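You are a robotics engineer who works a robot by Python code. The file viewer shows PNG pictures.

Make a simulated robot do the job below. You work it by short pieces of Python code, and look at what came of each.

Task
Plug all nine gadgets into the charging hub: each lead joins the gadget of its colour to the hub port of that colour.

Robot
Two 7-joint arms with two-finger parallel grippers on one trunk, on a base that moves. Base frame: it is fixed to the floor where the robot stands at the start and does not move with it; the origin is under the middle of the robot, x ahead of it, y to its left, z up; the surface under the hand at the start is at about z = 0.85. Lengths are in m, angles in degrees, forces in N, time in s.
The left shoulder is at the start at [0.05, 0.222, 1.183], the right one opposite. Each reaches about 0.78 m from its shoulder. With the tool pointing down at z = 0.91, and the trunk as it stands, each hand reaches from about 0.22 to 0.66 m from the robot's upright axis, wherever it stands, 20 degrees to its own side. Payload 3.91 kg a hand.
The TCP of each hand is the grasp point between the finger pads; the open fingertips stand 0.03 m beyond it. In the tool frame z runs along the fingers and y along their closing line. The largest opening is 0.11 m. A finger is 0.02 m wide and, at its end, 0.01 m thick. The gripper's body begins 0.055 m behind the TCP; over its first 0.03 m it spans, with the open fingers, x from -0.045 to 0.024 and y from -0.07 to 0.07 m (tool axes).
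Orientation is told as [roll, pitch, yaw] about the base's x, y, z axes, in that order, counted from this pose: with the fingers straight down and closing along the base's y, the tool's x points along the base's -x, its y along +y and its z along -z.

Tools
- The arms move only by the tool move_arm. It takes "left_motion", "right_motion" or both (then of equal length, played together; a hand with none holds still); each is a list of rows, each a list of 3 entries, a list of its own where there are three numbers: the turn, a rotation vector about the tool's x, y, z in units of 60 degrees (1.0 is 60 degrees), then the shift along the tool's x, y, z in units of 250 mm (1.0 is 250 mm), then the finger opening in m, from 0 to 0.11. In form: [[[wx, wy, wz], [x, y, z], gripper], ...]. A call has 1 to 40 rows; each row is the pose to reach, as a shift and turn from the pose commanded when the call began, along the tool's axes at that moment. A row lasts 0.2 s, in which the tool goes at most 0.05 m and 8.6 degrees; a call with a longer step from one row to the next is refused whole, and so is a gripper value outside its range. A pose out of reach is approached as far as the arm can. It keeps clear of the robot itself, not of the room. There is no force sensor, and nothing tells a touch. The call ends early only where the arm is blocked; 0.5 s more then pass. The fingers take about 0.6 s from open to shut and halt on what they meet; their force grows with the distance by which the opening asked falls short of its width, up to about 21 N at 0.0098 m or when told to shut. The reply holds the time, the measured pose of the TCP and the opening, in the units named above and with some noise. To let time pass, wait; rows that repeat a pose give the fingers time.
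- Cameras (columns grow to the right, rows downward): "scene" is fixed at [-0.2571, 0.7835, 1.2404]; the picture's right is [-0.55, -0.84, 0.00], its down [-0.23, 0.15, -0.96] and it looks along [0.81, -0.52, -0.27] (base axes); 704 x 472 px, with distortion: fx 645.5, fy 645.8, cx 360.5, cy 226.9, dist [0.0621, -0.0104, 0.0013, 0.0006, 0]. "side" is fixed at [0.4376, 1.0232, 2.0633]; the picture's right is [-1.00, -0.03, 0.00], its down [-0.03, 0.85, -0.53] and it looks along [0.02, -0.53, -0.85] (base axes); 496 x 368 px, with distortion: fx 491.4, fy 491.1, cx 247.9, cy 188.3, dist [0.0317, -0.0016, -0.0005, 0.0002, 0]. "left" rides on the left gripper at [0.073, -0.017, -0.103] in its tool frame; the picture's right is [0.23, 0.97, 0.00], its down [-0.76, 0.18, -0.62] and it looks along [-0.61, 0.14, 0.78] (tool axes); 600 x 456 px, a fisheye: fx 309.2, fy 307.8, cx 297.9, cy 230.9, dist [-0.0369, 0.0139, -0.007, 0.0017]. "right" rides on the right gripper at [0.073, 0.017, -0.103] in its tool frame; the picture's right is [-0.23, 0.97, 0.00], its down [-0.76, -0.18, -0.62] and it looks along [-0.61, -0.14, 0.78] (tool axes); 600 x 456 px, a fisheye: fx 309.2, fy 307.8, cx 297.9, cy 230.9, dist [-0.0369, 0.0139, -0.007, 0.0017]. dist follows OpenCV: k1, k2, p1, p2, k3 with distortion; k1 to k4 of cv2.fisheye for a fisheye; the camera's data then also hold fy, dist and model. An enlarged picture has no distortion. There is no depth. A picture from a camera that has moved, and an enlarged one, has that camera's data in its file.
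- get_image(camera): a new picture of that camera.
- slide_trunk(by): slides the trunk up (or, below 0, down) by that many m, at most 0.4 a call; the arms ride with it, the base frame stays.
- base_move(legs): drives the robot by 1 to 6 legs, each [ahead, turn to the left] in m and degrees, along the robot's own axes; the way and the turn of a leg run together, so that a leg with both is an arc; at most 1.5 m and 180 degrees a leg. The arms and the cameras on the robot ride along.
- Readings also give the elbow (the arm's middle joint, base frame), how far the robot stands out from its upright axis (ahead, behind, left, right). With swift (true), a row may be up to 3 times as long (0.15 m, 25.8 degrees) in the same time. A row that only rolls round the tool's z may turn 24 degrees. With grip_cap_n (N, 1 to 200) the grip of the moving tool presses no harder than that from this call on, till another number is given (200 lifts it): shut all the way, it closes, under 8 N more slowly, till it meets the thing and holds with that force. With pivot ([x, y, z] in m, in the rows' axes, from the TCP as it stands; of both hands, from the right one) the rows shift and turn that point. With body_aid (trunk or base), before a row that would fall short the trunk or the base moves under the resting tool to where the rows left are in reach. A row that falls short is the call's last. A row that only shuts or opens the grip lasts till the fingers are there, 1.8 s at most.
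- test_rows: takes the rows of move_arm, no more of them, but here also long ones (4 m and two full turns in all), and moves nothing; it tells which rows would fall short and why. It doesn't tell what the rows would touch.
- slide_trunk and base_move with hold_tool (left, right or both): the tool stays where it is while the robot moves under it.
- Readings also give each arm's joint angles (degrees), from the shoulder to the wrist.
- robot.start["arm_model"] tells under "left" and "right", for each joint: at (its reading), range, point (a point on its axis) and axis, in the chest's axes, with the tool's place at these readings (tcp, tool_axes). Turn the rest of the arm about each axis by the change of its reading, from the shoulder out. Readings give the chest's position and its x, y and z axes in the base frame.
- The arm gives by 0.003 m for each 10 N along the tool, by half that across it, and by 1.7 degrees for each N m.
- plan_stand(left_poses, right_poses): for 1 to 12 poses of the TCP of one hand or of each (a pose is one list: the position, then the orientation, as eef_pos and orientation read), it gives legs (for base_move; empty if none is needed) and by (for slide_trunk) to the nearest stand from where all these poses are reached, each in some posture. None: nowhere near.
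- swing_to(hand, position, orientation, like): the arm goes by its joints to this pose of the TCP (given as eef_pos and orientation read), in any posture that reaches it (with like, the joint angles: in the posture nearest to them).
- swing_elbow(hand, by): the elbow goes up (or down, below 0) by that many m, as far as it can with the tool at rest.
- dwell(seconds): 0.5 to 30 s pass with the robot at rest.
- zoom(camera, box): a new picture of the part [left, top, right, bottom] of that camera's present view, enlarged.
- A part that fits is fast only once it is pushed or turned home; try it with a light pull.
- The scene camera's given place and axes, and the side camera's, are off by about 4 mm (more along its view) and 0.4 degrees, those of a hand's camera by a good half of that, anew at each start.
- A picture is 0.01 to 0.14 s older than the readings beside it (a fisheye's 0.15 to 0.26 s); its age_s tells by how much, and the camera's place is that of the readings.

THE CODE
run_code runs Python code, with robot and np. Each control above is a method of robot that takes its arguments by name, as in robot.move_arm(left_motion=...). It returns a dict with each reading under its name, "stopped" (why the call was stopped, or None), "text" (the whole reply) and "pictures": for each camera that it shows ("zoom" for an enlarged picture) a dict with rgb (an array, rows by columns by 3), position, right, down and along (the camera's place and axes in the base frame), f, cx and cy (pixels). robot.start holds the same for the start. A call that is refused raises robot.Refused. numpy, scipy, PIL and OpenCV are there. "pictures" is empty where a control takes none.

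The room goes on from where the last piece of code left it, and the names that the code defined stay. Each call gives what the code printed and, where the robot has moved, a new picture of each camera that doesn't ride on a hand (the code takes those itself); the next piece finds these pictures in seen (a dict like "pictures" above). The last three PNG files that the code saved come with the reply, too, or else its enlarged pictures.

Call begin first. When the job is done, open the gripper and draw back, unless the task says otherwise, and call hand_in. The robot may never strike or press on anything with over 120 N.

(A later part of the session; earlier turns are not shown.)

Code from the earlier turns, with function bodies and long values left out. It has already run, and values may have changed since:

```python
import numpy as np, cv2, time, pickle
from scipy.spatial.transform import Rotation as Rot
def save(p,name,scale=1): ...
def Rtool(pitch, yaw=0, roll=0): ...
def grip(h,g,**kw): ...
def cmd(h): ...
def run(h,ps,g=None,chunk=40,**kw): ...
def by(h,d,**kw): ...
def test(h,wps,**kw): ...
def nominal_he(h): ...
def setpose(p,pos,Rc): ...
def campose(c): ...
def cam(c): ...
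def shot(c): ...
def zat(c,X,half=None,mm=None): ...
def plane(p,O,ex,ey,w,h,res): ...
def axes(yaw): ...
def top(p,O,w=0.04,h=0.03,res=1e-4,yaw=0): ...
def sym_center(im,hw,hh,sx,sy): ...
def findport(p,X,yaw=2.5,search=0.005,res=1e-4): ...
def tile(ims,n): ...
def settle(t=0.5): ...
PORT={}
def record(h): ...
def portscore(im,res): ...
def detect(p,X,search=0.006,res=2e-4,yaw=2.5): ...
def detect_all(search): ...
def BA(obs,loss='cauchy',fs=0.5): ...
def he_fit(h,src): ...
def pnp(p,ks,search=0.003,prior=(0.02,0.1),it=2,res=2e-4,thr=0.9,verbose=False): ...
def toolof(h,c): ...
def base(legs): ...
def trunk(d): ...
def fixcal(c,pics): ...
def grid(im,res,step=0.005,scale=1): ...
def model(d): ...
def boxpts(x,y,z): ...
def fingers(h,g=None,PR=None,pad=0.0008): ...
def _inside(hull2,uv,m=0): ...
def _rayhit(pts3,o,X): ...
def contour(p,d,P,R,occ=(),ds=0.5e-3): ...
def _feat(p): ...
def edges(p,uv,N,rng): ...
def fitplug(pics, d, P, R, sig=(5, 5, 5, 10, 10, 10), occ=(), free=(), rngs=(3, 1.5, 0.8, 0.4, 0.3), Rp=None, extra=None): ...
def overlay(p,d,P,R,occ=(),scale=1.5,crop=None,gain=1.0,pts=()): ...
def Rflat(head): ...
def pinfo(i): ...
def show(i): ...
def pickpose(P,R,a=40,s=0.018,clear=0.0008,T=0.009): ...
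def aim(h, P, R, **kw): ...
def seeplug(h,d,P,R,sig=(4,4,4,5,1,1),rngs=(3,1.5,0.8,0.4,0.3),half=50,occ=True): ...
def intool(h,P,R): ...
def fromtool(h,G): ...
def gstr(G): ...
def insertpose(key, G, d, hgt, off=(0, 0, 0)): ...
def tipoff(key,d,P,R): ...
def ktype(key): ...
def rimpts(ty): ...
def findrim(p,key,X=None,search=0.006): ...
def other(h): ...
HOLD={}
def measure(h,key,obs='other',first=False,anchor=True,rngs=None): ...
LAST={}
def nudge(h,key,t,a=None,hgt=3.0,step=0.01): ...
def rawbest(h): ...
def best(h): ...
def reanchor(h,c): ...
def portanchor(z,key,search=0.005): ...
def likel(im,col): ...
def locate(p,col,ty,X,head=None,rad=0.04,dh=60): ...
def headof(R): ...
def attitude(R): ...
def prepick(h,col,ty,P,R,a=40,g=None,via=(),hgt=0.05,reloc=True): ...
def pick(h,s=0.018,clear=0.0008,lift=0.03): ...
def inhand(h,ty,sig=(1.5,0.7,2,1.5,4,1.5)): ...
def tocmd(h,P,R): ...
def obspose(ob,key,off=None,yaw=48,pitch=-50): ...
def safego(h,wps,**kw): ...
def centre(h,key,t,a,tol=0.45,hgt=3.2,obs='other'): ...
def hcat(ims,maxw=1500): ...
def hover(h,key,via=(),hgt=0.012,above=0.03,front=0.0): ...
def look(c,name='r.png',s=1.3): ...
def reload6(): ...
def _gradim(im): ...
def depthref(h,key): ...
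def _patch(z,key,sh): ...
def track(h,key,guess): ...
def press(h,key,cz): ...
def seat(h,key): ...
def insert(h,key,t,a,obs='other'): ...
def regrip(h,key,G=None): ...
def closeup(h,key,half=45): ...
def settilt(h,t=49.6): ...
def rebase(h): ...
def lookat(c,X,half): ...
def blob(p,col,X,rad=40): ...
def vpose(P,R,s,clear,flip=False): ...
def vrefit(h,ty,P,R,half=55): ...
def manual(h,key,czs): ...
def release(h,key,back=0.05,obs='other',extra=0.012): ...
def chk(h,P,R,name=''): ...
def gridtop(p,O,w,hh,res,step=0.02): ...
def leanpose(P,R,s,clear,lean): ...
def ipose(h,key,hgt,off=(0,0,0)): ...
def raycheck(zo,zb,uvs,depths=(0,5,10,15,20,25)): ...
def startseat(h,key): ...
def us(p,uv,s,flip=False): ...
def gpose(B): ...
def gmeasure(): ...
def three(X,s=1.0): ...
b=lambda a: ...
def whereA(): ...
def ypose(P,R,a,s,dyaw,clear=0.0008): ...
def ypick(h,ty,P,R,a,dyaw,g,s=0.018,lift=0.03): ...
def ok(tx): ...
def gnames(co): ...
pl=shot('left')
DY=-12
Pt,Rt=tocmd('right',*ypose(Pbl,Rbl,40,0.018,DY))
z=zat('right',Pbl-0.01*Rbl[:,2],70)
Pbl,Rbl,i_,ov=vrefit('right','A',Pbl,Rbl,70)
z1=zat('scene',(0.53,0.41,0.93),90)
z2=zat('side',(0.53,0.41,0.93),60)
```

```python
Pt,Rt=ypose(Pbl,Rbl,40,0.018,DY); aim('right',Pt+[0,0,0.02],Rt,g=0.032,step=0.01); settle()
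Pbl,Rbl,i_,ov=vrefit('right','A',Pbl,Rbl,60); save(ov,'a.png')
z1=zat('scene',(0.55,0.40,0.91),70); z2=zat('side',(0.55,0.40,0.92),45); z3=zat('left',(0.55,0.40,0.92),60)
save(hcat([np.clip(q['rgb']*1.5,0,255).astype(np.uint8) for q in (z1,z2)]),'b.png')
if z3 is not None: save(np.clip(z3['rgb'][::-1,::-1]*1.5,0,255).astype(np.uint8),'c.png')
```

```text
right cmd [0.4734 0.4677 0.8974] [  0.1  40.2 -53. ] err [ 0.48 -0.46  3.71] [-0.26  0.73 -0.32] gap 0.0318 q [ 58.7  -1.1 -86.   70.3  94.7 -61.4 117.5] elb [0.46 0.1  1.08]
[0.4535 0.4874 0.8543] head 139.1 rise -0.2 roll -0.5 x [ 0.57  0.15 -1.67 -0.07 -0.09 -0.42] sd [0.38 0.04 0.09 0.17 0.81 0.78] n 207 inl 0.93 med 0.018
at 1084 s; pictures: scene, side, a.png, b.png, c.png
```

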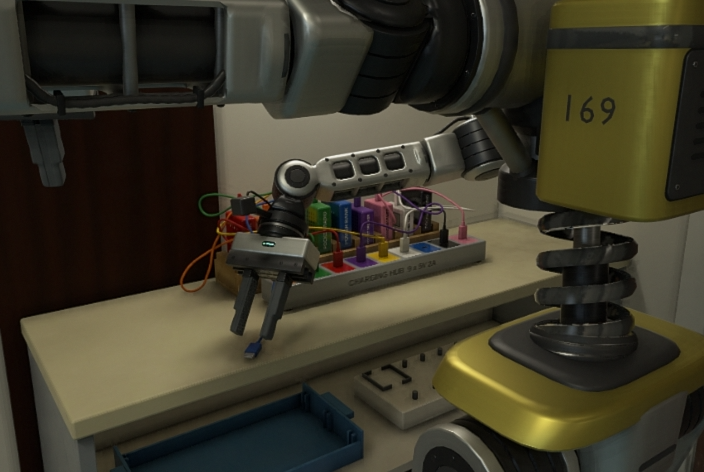

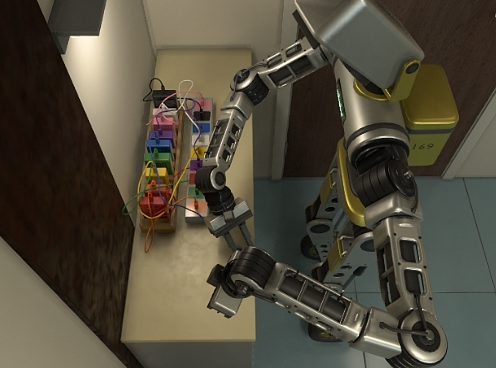

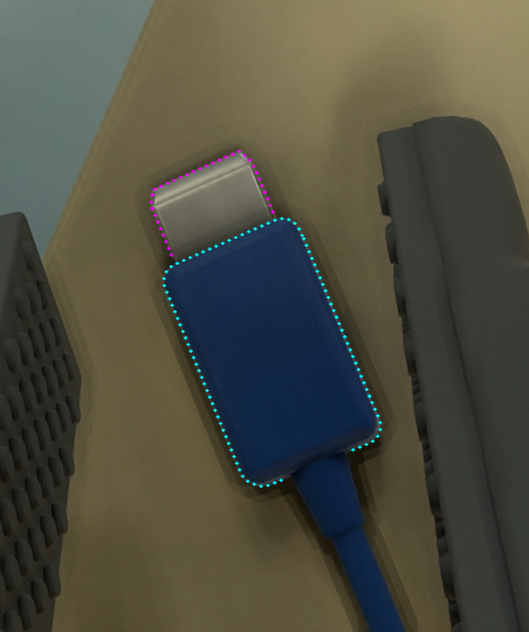

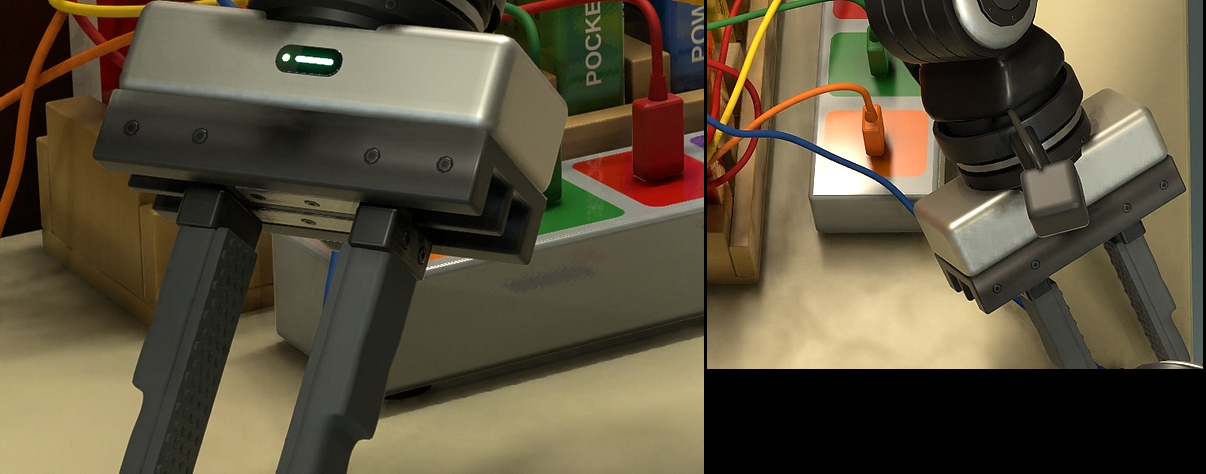

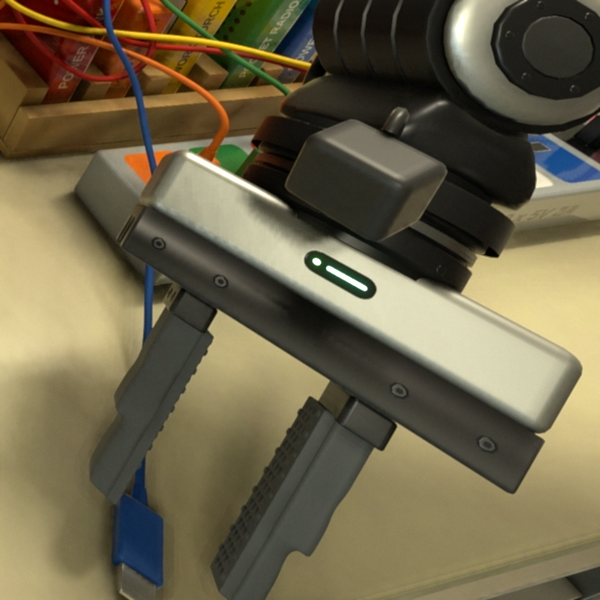

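```python
im=ypick('right','A',Pbl,Rbl,40,DY,0.030); save(im,'a.png'); print(gstr(HOLD['right']))
```

```text
[0.4531 0.4873 0.8541] head 139.1 rise -0.3 roll -1.4 x [-0.17 -0.31  0.27 -0.01 -0.11  0.86] sd [0.37 0.04 0.1  0.18 0.81 0.77] n 207 inl 0.91 med 0.030
[0.4534 0.4873 0.8546] head 139.1 rise -0.5 roll -1.0 x [ 0.5   0.1  -0.28  0.03 -0.25 -0.33] sd [0.34 0.04 0.1  0.18 0.78 0.77] n 209 inl 0.94 med 0.028
gap 0.0148
in hand [ 6.13 -0.15 39.39] tilt 46.2 side 0.4 twist 0.7 gap 0.0147 x [-0.45 -0.15  1.41 -0.47 -3.25  0.64] sd [1.21 0.16 0.4  0.83 1.93 1.3 ] n 77 inl 0.82 med 0.055
in hand [ 6.13 -0.15 39.39] tilt 46.2 side 0.0 twist 0.0
at 1089 s; pictures: scene, side, a.png
```

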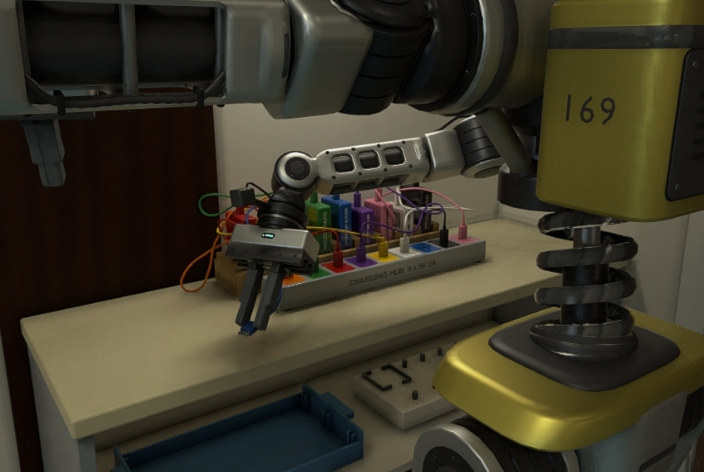

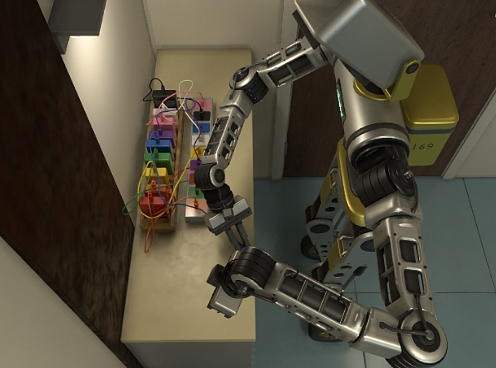

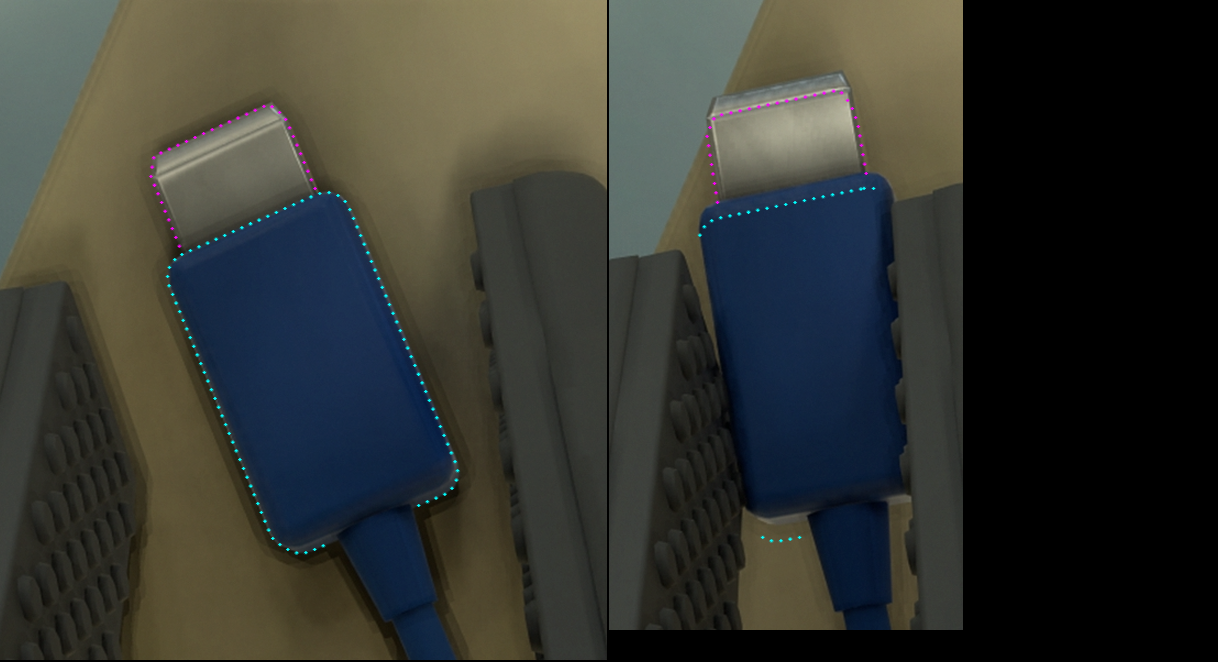

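```python
Gp=np.array([6.13,0,39.39])*1e-3+0.0016*np.array([np.sin(np.radians(50)),0,np.cos(np.radians(50))])
HOLD['right']=(Gp,Rot.from_euler('y',50,degrees=True).as_matrix())
im=inhand('right','A'); save(im,'a.png'); print(gstr(HOLD['right']))
```

```text
in hand [ 6.78 -0.12 41.31] tilt 48.8 side 0.5 twist 1.0 gap 0.0147 x [-1.05 -0.12  0.13 -0.48 -1.19  0.95] sd [0.78 0.12 0.25 0.45 0.97 1.11] n 105 inl 0.85 med 0.033
in hand [ 6.78 -0.12 41.31] tilt 48.8 side 0.0 twist 0.0
at 1089 s; pictures: a.png
```

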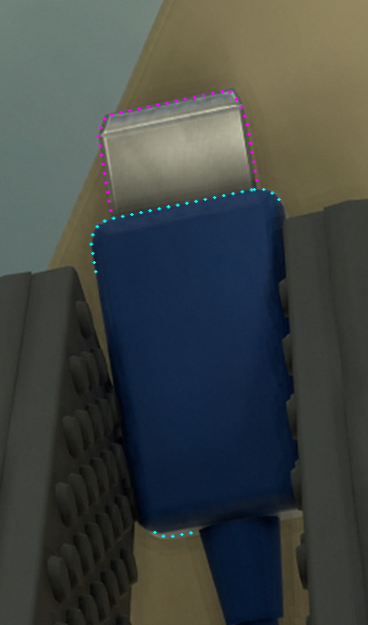

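```python
settilt('right',50.0)
safego('right',[(np.array([0.485,0.455,0.98]),Rtool(38,-53)),(np.array([0.495,0.41,1.04]),Rtool(15,-47)),(np.array([0.515,0.34,1.07]),Rtool(-15,-30))],step=0.018,ang=5); settle()
z1=zat('scene',(0.60,0.32,1.0),100); z2=zat('side',(0.60,0.32,1.0),75); z3=zat('left',(0.60,0.32,1.0),110)
save(hcat([np.clip(q['rgb']*1.5,0,255).astype(np.uint8) for q in (z1,z2)]),'b.png')
pr=shot('right'); save(np.clip(pr['rgb'][::-1,::-1]*1.5,0,255).astype(np.uint8),'c.png')
```

```text
right cmd [0.515 0.34  1.07 ] [ -0. -15. -30.] err [3.7 1.2 3.4] [-0.13  0.54 -0.5 ] gap 0.0147 q [ 96.4   3.  -93.3  98.9  84.8 -95.7 128.9] elb [0.5  0.08 1.28]
at 1093 s; pictures: scene, side, b.png, c.png
```

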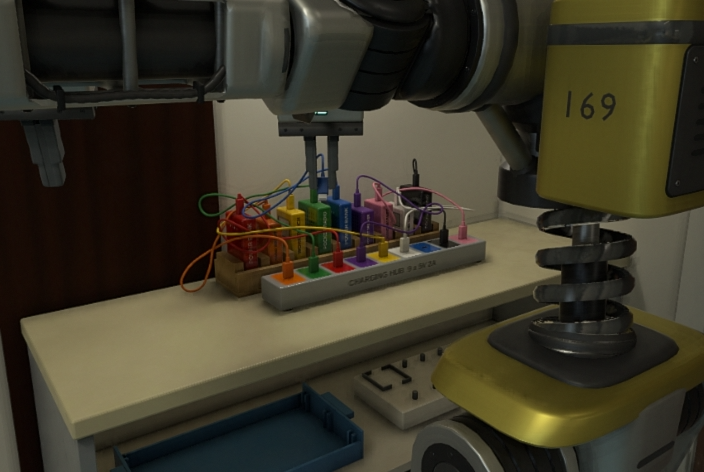

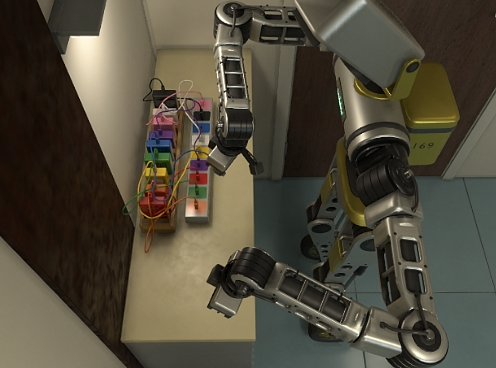

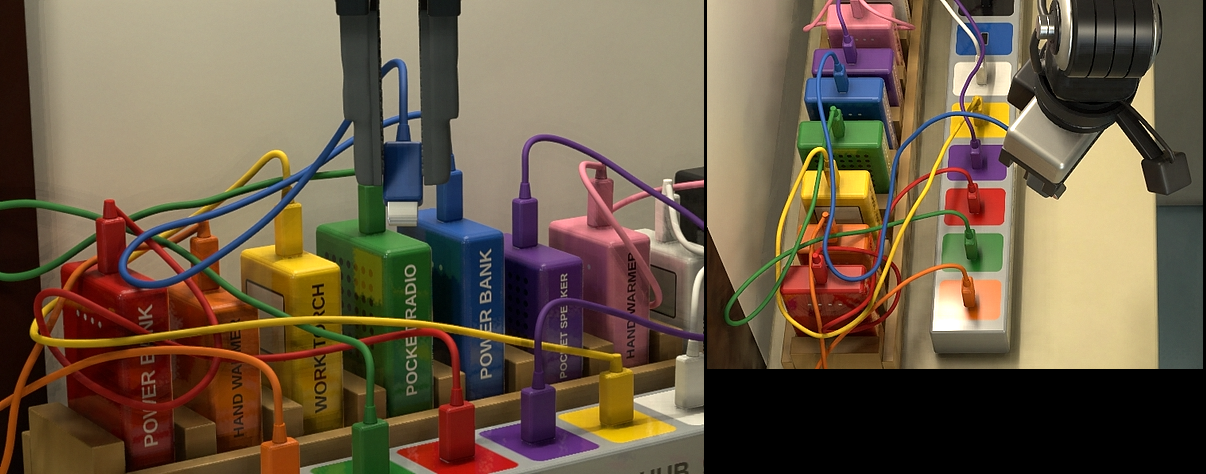

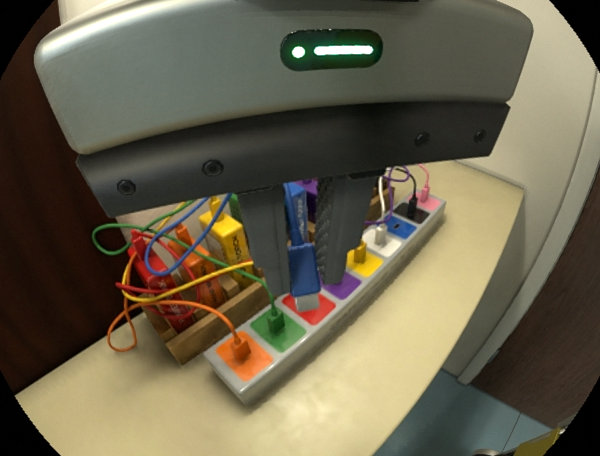

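```python
safego('right',[(np.array([0.53,0.24,1.06]),Rtool(-35,-12)),(np.array([0.525,0.14,1.03]),Rtool(-48,2))],step=0.018,ang=5)
safego('left',[(np.array([0.52,0.50,1.11]),Rtool(-42,-45)),(np.array([0.53,0.40,1.09]),Rtool(-50,-52))],step=0.03,ang=6); settle()
z1=zat('scene',(0.61,0.18,0.97),80); z2=zat('side',(0.61,0.18,0.97),70)
save(hcat([np.clip(q['rgb']*1.5,0,255).astype(np.uint8) for q in (z1,z2)]),'b.png')
pr=zat('right',(0.61,0.09,0.95),130); pl=zat('left',(0.61,0.12,0.95),80)
save(hcat([np.clip(q['rgb'][::-1,::-1]*1.5,0,255).astype(np.uint8) for q in (pl,pr)]),'c.png')
print(obspose('left','h_blue',(-0.12,0.245,0.145))[0])
```

```text
right hand would fall short: row 8, 9 (row 8: joint 4 at its end (1 is at the shoulder); short by 0.013 m and 2.0 degrees; the last pose is in reach with the trunk moved by -0.2 m; with body_aid the robot looks for a place from which the rows are in reach)
Traceback (most recent call last):
  File "code234", line 1, in <module>
    safego('right',[(np.array([0.53,0.24,1.06]),Rtool(-35,-12)),(np.array([0.525,0.14,1.03]),Rtool(-48,2))],step=0.018,ang=5)
    ~~~~~~^^^^^^^^^^^^^^^^^^^^^^^^^^^^^^^^^^^^^^^^^^^^^^^^^^^^^^^^^^^^^^^^^^^^^^^^^^^^^^^^^^^^^^^^^^^^^^^^^^^^^^^^^^^^^^^^^^^
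  File "code48", line 11, in safego
    if 'every row' not in tx: print(tx); raise RuntimeError('reach')
                                         ^^^^^^^^^^^^^^^^^^^^^^^^^^^
RuntimeError: reach
at 1093 s; pictures: scene, side
```

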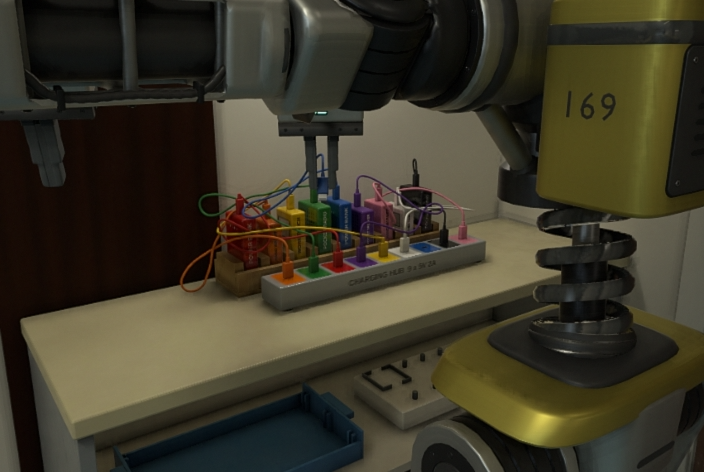

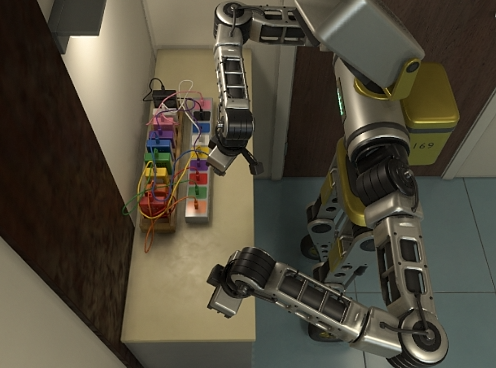

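```python
W_=[(np.array([0.53,0.24,1.06]),Rtool(-30,-12)),(np.array([0.535,0.14,1.02]),Rtool(-35,0))]
Pt,Rt=ipose('right','h_blue',0.014,off=(-0.03,0,0)); print(Pt)
print(test('right',W_+[(Pt+[0,0,0.02],Rt),(Pt,Rt),ipose('right','h_blue',-0.015)]))
safego('right',W_,step=0.018,ang=5)
safego('left',[(np.array([0.52,0.50,1.11]),Rtool(-42,-45)),(np.array([0.54,0.40,1.09]),Rtool(-50,-52))],step=0.03,ang=6); settle()
z1=zat('scene',(0.61,0.18,0.97),80); z2=zat('side',(0.61,0.18,0.97),70)
save(hcat([np.clip(q['rgb']*1.5,0,255).astype(np.uint8) for q in (z1,z2)]),'b.png')
pr=zat('right',(0.61,0.09,0.95),130); pl=zat('left',(0.61,0.12,0.95),80)
save(hcat([np.clip(q['rgb'][::-1,::-1]*1.5,0,255).astype(np.uint8) for q in (pl,pr)]),'c.png')
print(obspose('left','h_blue',(-0.12,0.245,0.145))[0])
```

```text
[0.5523 0.0829 0.9399]
every row is in reach
right cmd [0.535 0.14  1.02 ] [  0. -35.  -0.] err [-0.5  0.7  2.8] [-0.33  0.8  -0.33] gap 0.0147 q [ 100.4   46.4 -116.6  138.7   45.5  -78.6  104.7] elb [ 0.43 -0.13  1.27]
left cmd [0.54 0.4  1.09] [  0. -50. -52.] err [-3.9  0.7  0.7] [-0.12 -0.17 -0.32] gap 0.0 q [ 112.2   61.2 -120.6  133.6   66.4  -27.6   30.3] elb [0.32 0.76 1.28]
[0.581  0.2481 1.0255]
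at 1099 s; pictures: scene, side, b.png, c.png
```

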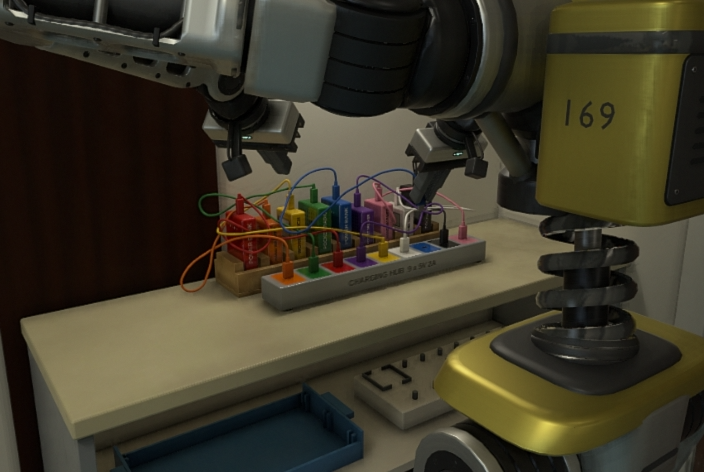

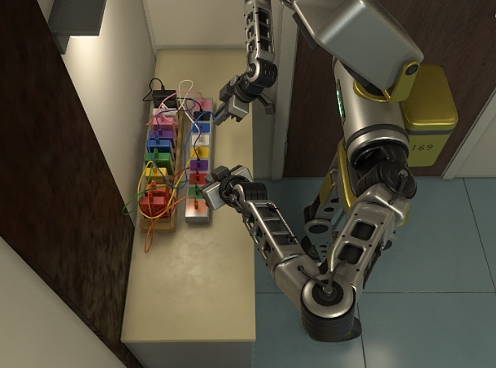

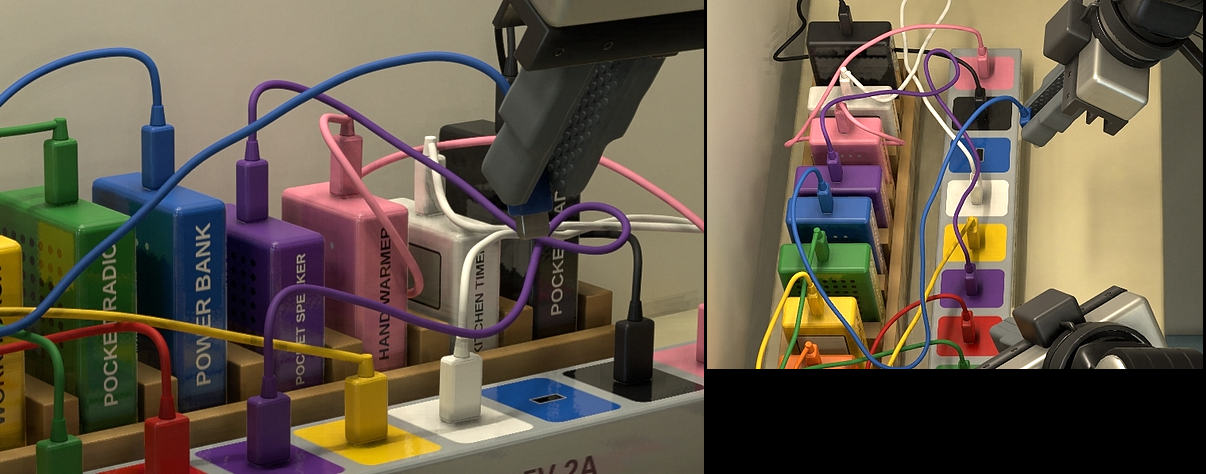

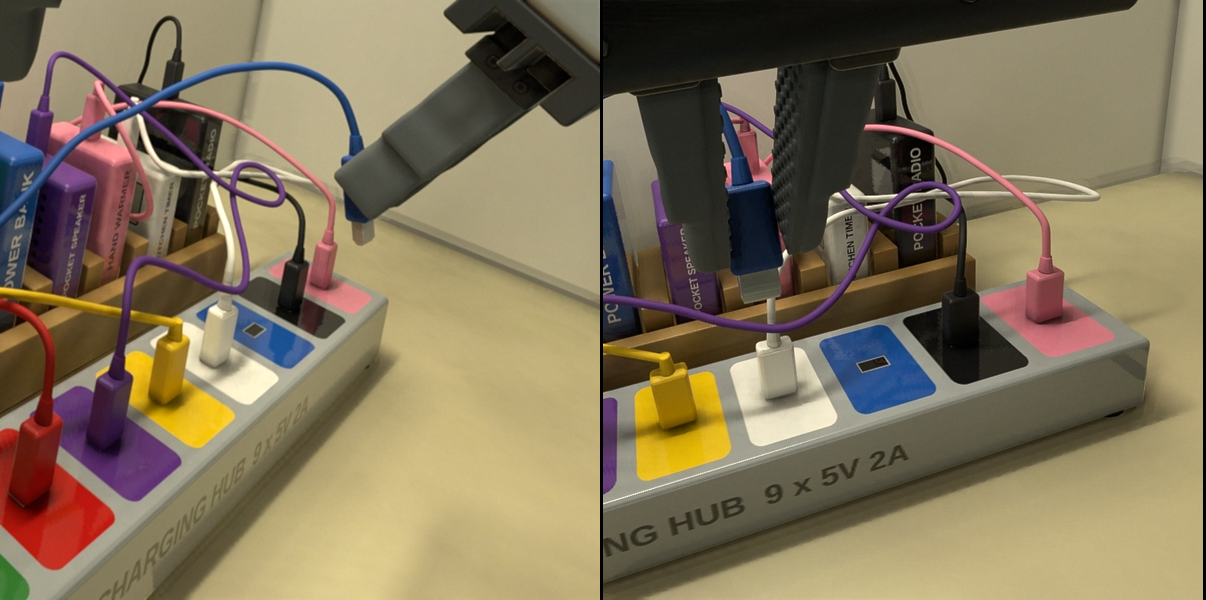

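```python
hover('right','h_blue',hgt=0.014,front=0.03,above=0.025,via=[(np.array([0.542,0.10,0.99]),Rtool(-42,2))])
OBS=obspose('left','h_blue',(-0.135,0.245,0.15)); safego('left',[OBS],step=0.02); settle()
save(three(PORT['h_blue']+[-0.01,0.01,0.035],2.0),'b.png')
```

```text
right cmd [0.5523 0.0829 0.9399] [  0.2 -50.3   2.5] err [0.48 2.43 3.35] [-0.05  0.36 -0.17] gap 0.0147 q [  77.7   59.  -122.3  133.5   -0.4  -71.2  106.7] elb [ 0.38 -0.18  1.2 ]
left cmd [0.566  0.2481 1.0305] [  0. -50. -48.] err [-3.16  0.71  1.88] [-0.14 -0.3  -0.55] gap 0.0 q [  87.1   27.4 -105.2  119.2   33.3  -45.3   65.7] elb [0.45 0.64 1.22]
at 1104 s; pictures: scene, side, b.png
```

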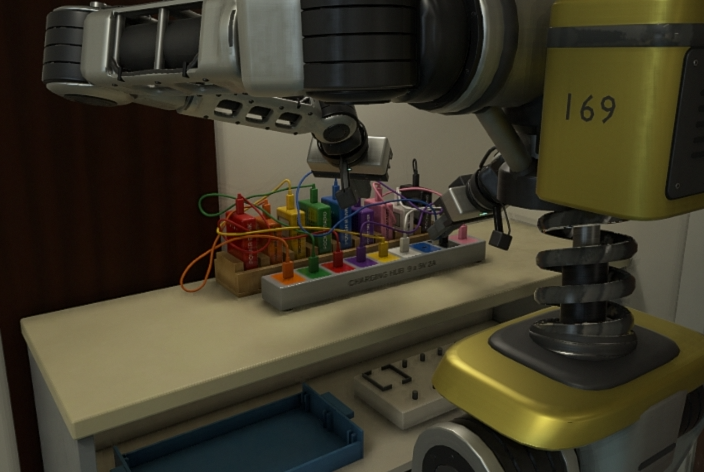

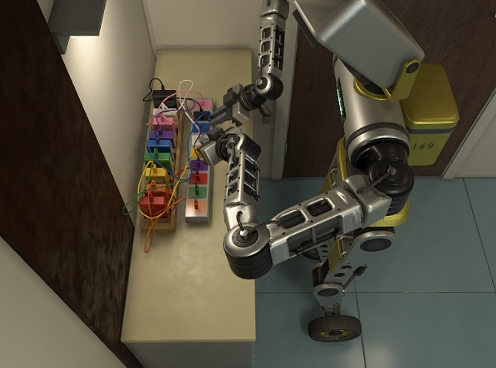

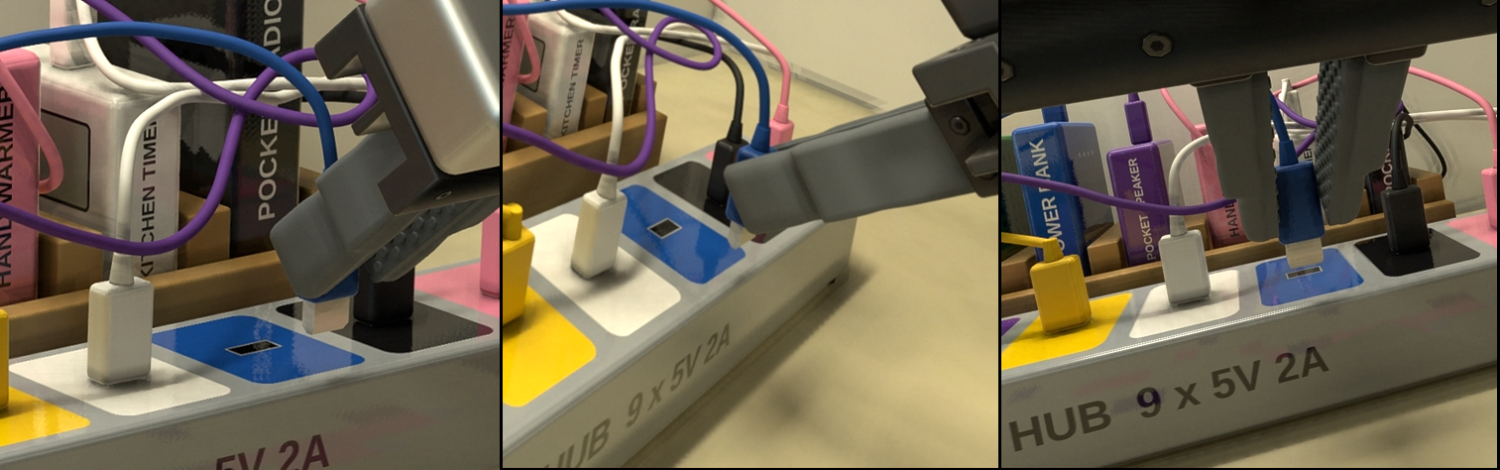

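```python
hover('right','h_blue',hgt=0.010,above=0.003)
t,a=measure('right','h_blue',first=True)
save(hcat(LAST['ims']+LAST['vs']),'a.png')
save(three(PORT['h_blue']+[0,0,0.025],1.6),'b.png')
```

```text
right cmd [0.5823 0.0829 0.9359] [ -0.1 -49.9   2.4] err [-1.42  1.63  5.05] [-0.13  0.83  0.15] gap 0.0147 q [  79.1   57.4 -120.1  128.4    4.4  -67.   104.3] elb [ 0.39 -0.17  1.2 ]
tip [-1.71  0.14 10.06] ang [ 0.  -0.1 -0.1] rim 0.67 0.67 inl 0.81 n 200 in hand [ 6.84 -0.21 41.45] tilt 49.6 side 0.0 twist 0.3
at 1106 s; pictures: scene, side, a.png, b.png
```

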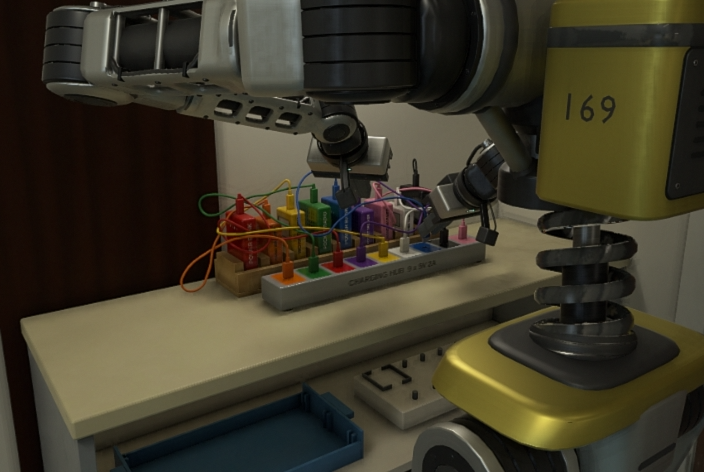

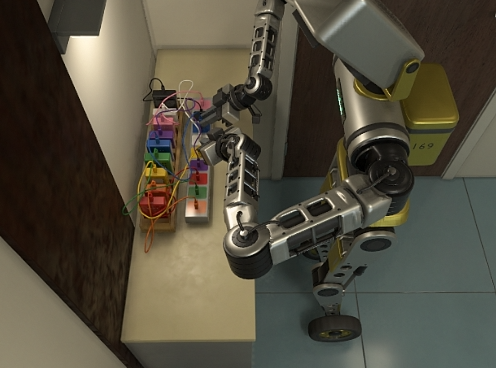

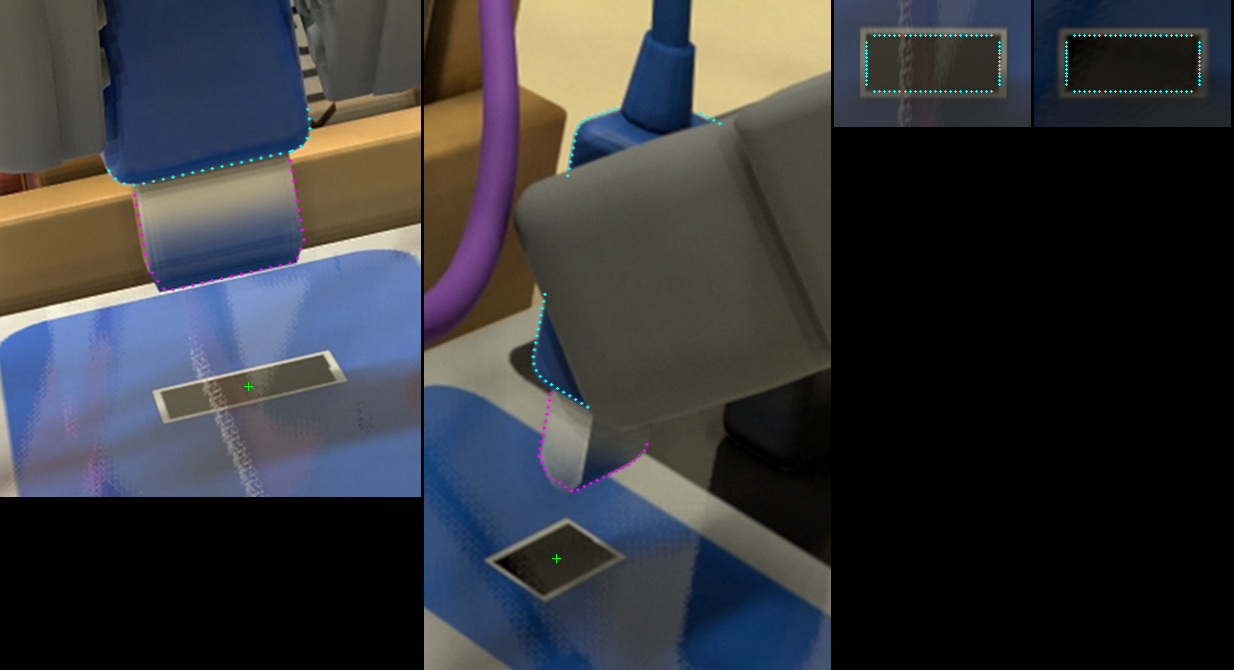

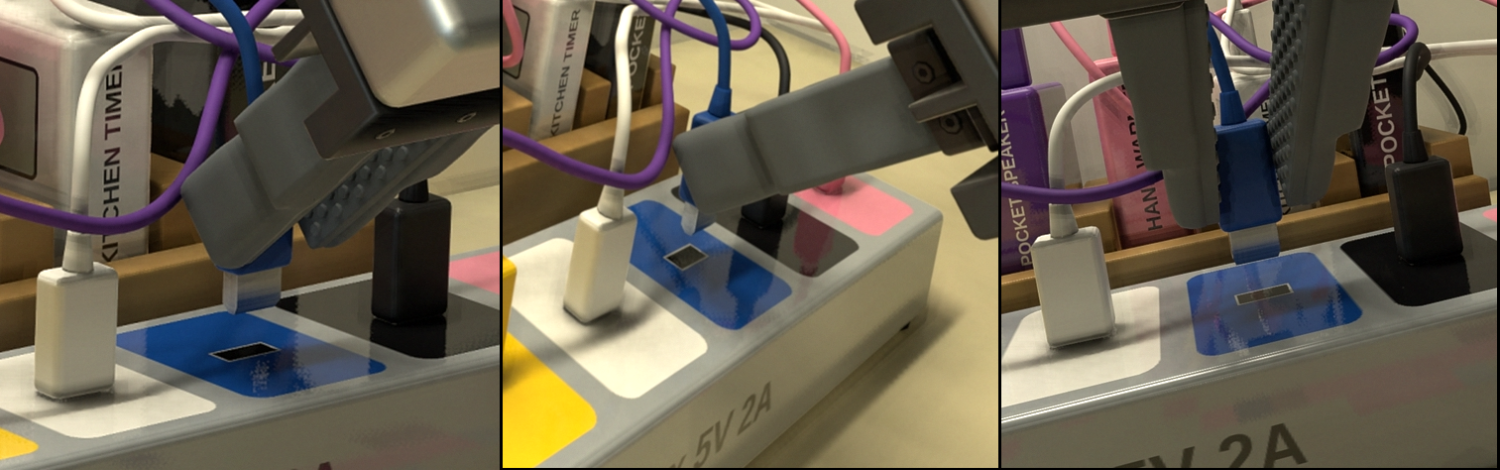

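```python
print(insert('right','h_blue',t,a))
```

```text
tip [ 0.32 -0.03  2.89] ang [-0.2 -0.  -0.1] rim 0.41 0.48 inl 0.86 n 200 in hand [ 6.81 -0.19 41.47] tilt 49.7 side -0.1 twist 0.3
   cz -3.5 tip -2.15 shoulder 6.85 lag 1.3 (read 1.6) dy -0.0 ncc 0.74 slip -0.19
   cz -7.5 tip -4.40 shoulder 4.60 lag 3.1 (read 2.7) dy -0.0 ncc 0.66 slip -0.28
   cz -11.5 tip -8.65 shoulder 0.35 lag 2.8 (read 2.4) dy -0.0 ncc 0.51 slip -0.28
   cz -13.5 tip -9.40 shoulder -0.40 lag 4.1 (read 4.7) dy -0.0 ncc 0.51 slip -0.44
   cz -15.3 tip -9.55 shoulder -0.55 lag 5.8 (read 6.3) dy 0.2 ncc 0.51 slip -0.13
True
at 1113 s; pictures: scene, side, z0.png, z1.png
```

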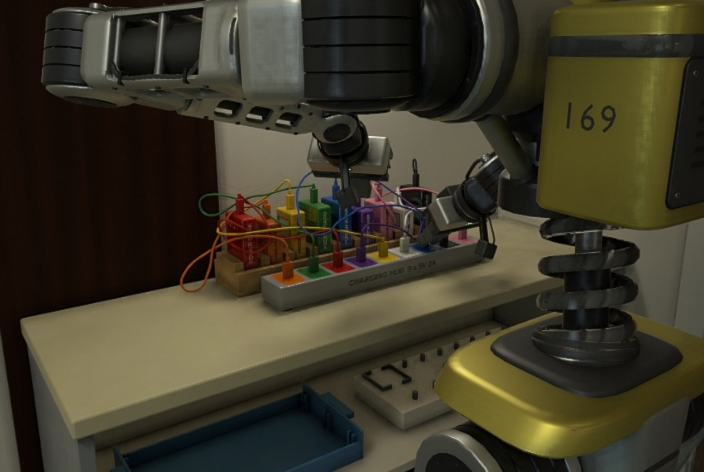

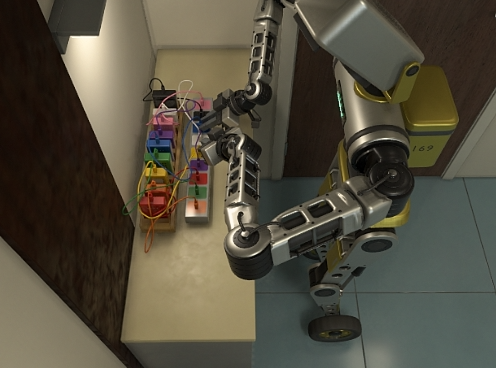

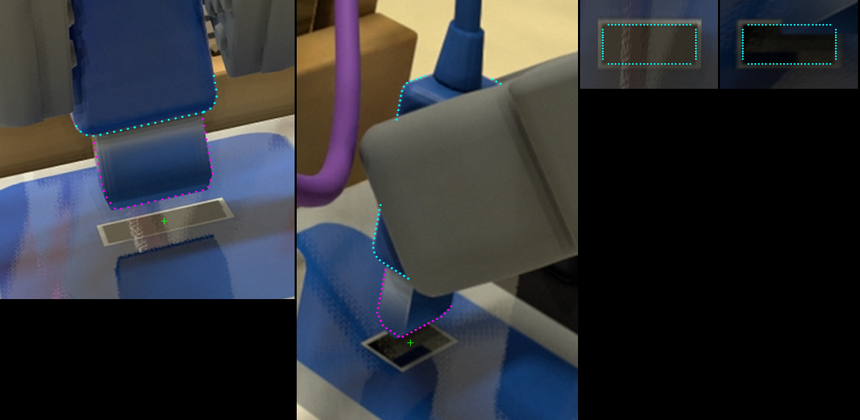

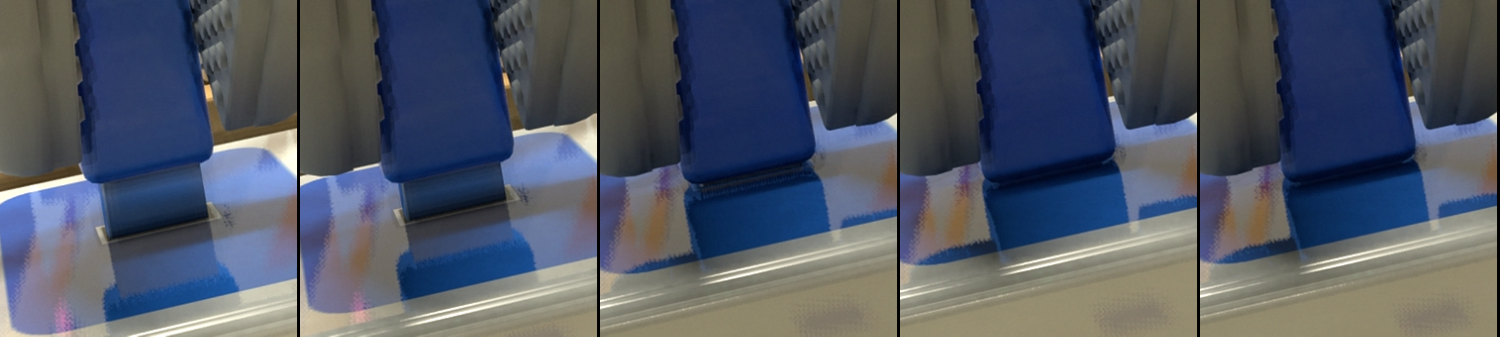

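```python
im=release('right','h_blue',back=0.022,extra=0.010); save(im,'a.png')
save(three(PORT['h_blue']+[-0.005,0,0.04],2.2),'b.png')
```

```text
at 1116 s; pictures: scene, side, a.png, b.png
```

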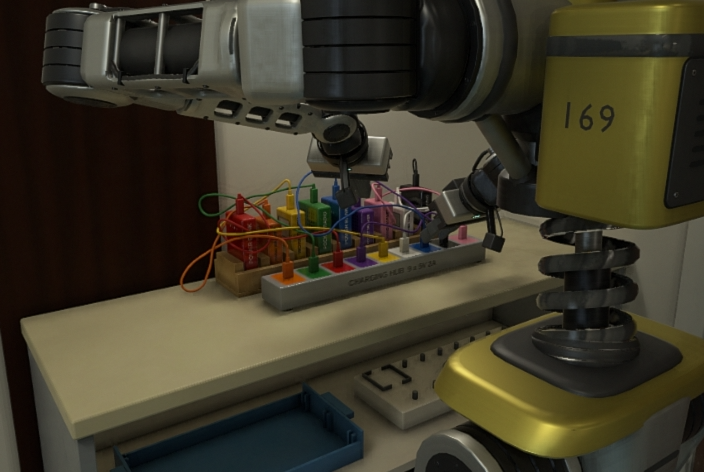

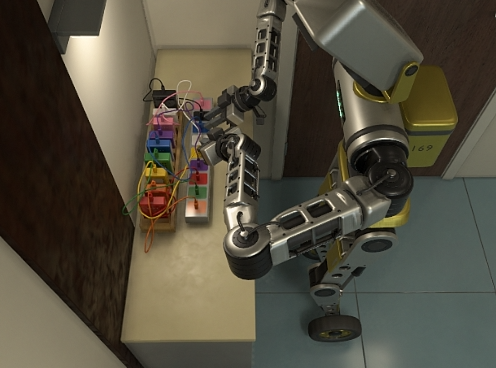

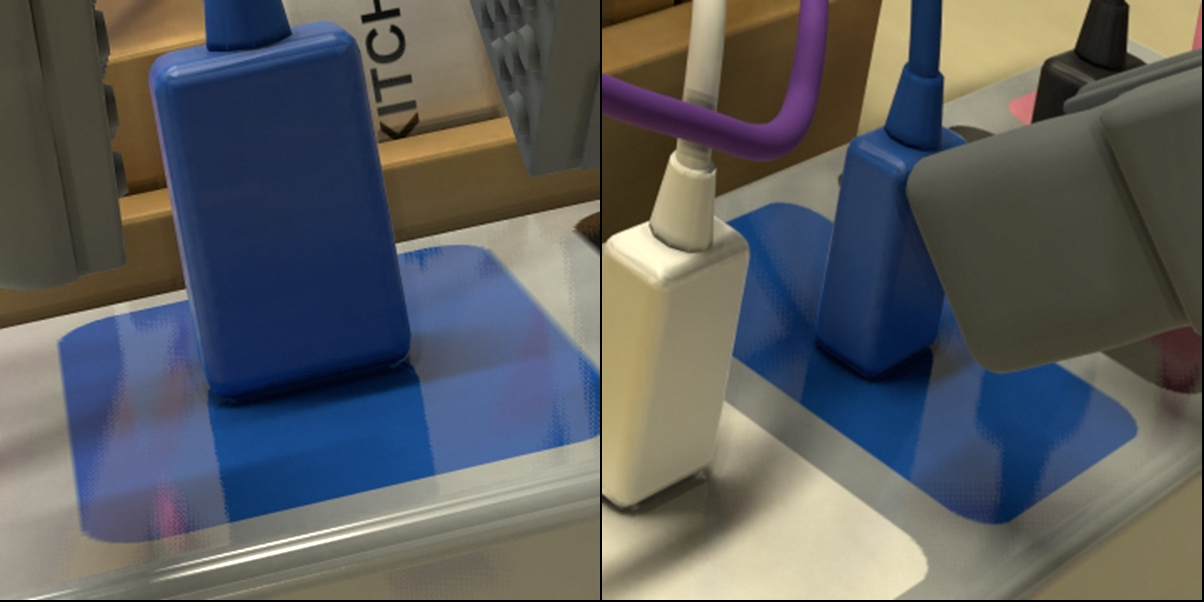

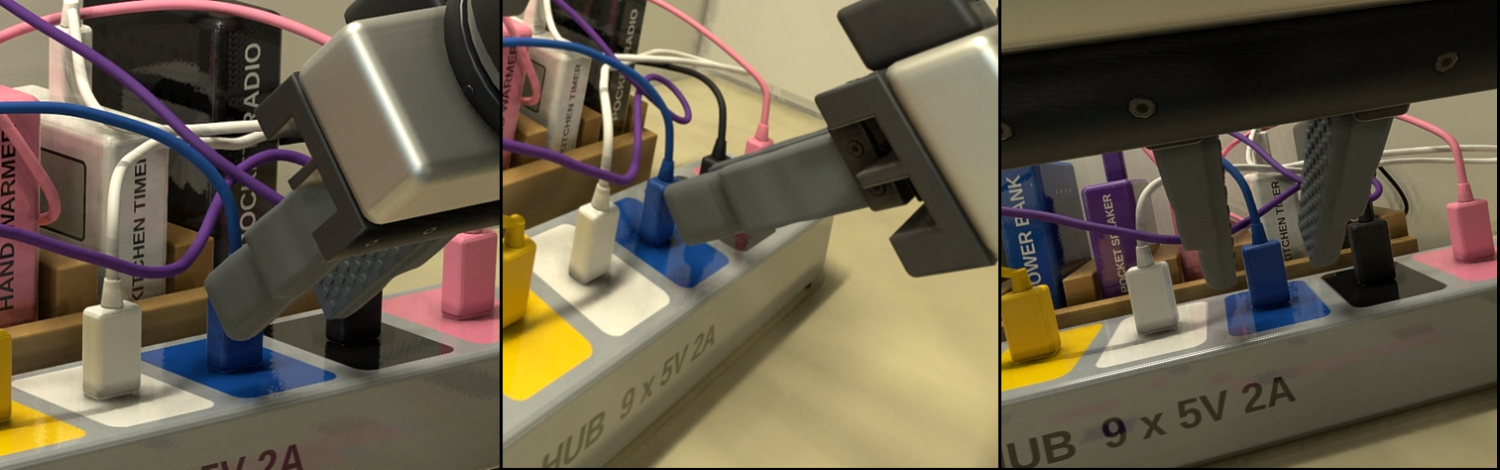

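```python
P,R=cmd('right')
safego('right',[(np.array([0.545,0.085,0.945]),Rtool(-48,2)),(np.array([0.535,0.085,0.965]),Rtool(-42,2))],step=0.01,ang=5)
safego('left',[(np.array([0.55,0.33,1.09]),Rtool(-48,-48)),(np.array([0.52,0.50,1.12]),Rtool(-42,-45)),(np.array([0.50,0.68,1.12]),Rtool(-20,-20))],step=0.03,ang=6); settle()
cols=sorted([k[2:] for k in PORT if k[0]=='h'],key=lambda c:PORT['h_'+c][1]); print(cols)
gcols=sorted([k[2:] for k in PORT if k[0]=='g'],key=lambda c:PORT['g_'+c][1]); print(gcols)
for k in sorted(PORT): print(k,np.round(PORT[k],4))
z1=zat('scene',(0.64,0.20,0.93),160); save(np.clip(z1['rgb']*1.6,0,255).astype(np.uint8),'b.png')
```

```text
right cmd [0.535 0.085 0.965] [  0. -42.   2.] err [-1.4  1.1  2.9] [ 0.06  0.5  -0.23] gap 0.0259 q [  87.6   61.4 -121.1  140.3   18.8  -72.6  100.1] elb [ 0.38 -0.19  1.21]
left cmd [0.5  0.68 1.12] [ -0. -20. -20.] err [0.7 3.4 1.7] [-0.25 -0.12 -0.37] gap 0.0 q [ 115.8   92.1 -101.7  118.2   94.9  -82.7    3.3] elb [0.17 0.8  1.23]
['pink', 'black', 'blue', 'white', 'yellow', 'purple', 'red', 'green', 'orange']
['black', 'white', 'pink', 'purple', 'blue', 'green', 'yellow', 'orange', 'red']
g_black [0.7146 0.0239 0.9731]
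g_blue [0.7066 0.2078 0.9731]
g_green [0.7046 0.2539 0.9731]
g_orange [0.7006 0.3457 0.9581]
g_pink [0.7105 0.116  0.9581]
g_purple [0.7085 0.1619 0.9531]
g_red [0.6986 0.3917 0.9731]
g_white [0.7126 0.0699 0.943 ]
g_yellow [0.7025 0.2998 0.9681]
h_black [0.6083 0.0391 0.8901]
h_blue [0.6064 0.0851 0.89  ]
h_green [0.5958 0.3149 0.8901]
h_orange [0.5937 0.3608 0.8901]
h_pink [ 0.6105 -0.0068  0.8901]
h_purple [0.6   0.223 0.89 ]
h_red [0.5979 0.2689 0.89  ]
h_white [0.6042 0.131  0.89  ]
h_yellow [0.6021 0.177  0.8901]
at 1122 s; pictures: scene, side, b.png
```

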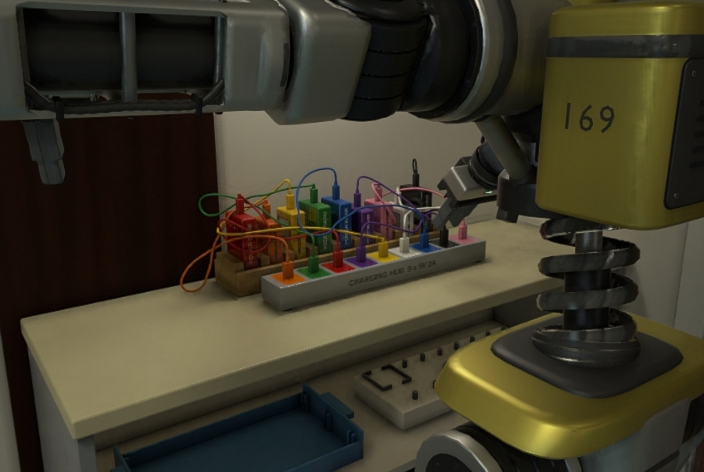

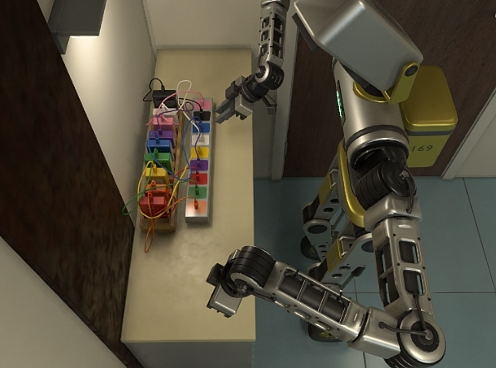

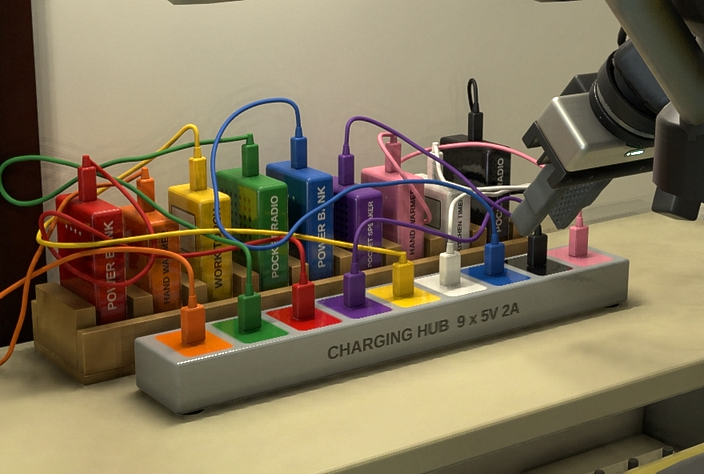

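```python
from PIL import ImageDraw
INS={}
def snap(key,half):
    q=zat('right',PORT[key]+[0,0,0.008],half)
    if q is None: return
    im=np.clip(q['rgb'][::-1,::-1]*(2.2 if 'black' in key else 1.5),0,255).astype(np.uint8)
    im=cv2.resize(im,(400,400),interpolation=cv2.INTER_AREA).copy(); cv2.putText(im,key,(8,24),cv2.FONT_HERSHEY_SIMPLEX,0.8,(255,255,255),2); INS[key]=im
grip('right',0.07)
for yy,cs in ((0.085,['pink','black','blue']),(0.16,['white','yellow','purple']),(0.295,['red','green','orange'])):
    safego('right',[(np.array([0.535,yy,0.965]),Rtool(-42,2))],step=0.02,verbose=False); settle()
    for c_ in cs: snap('h_'+c_,28)
save(tile([INS['h_'+c_] for c_ in cols[::-1]],3),'a.png')
```

```text
at 1128 s; pictures: scene, side, a.png
```

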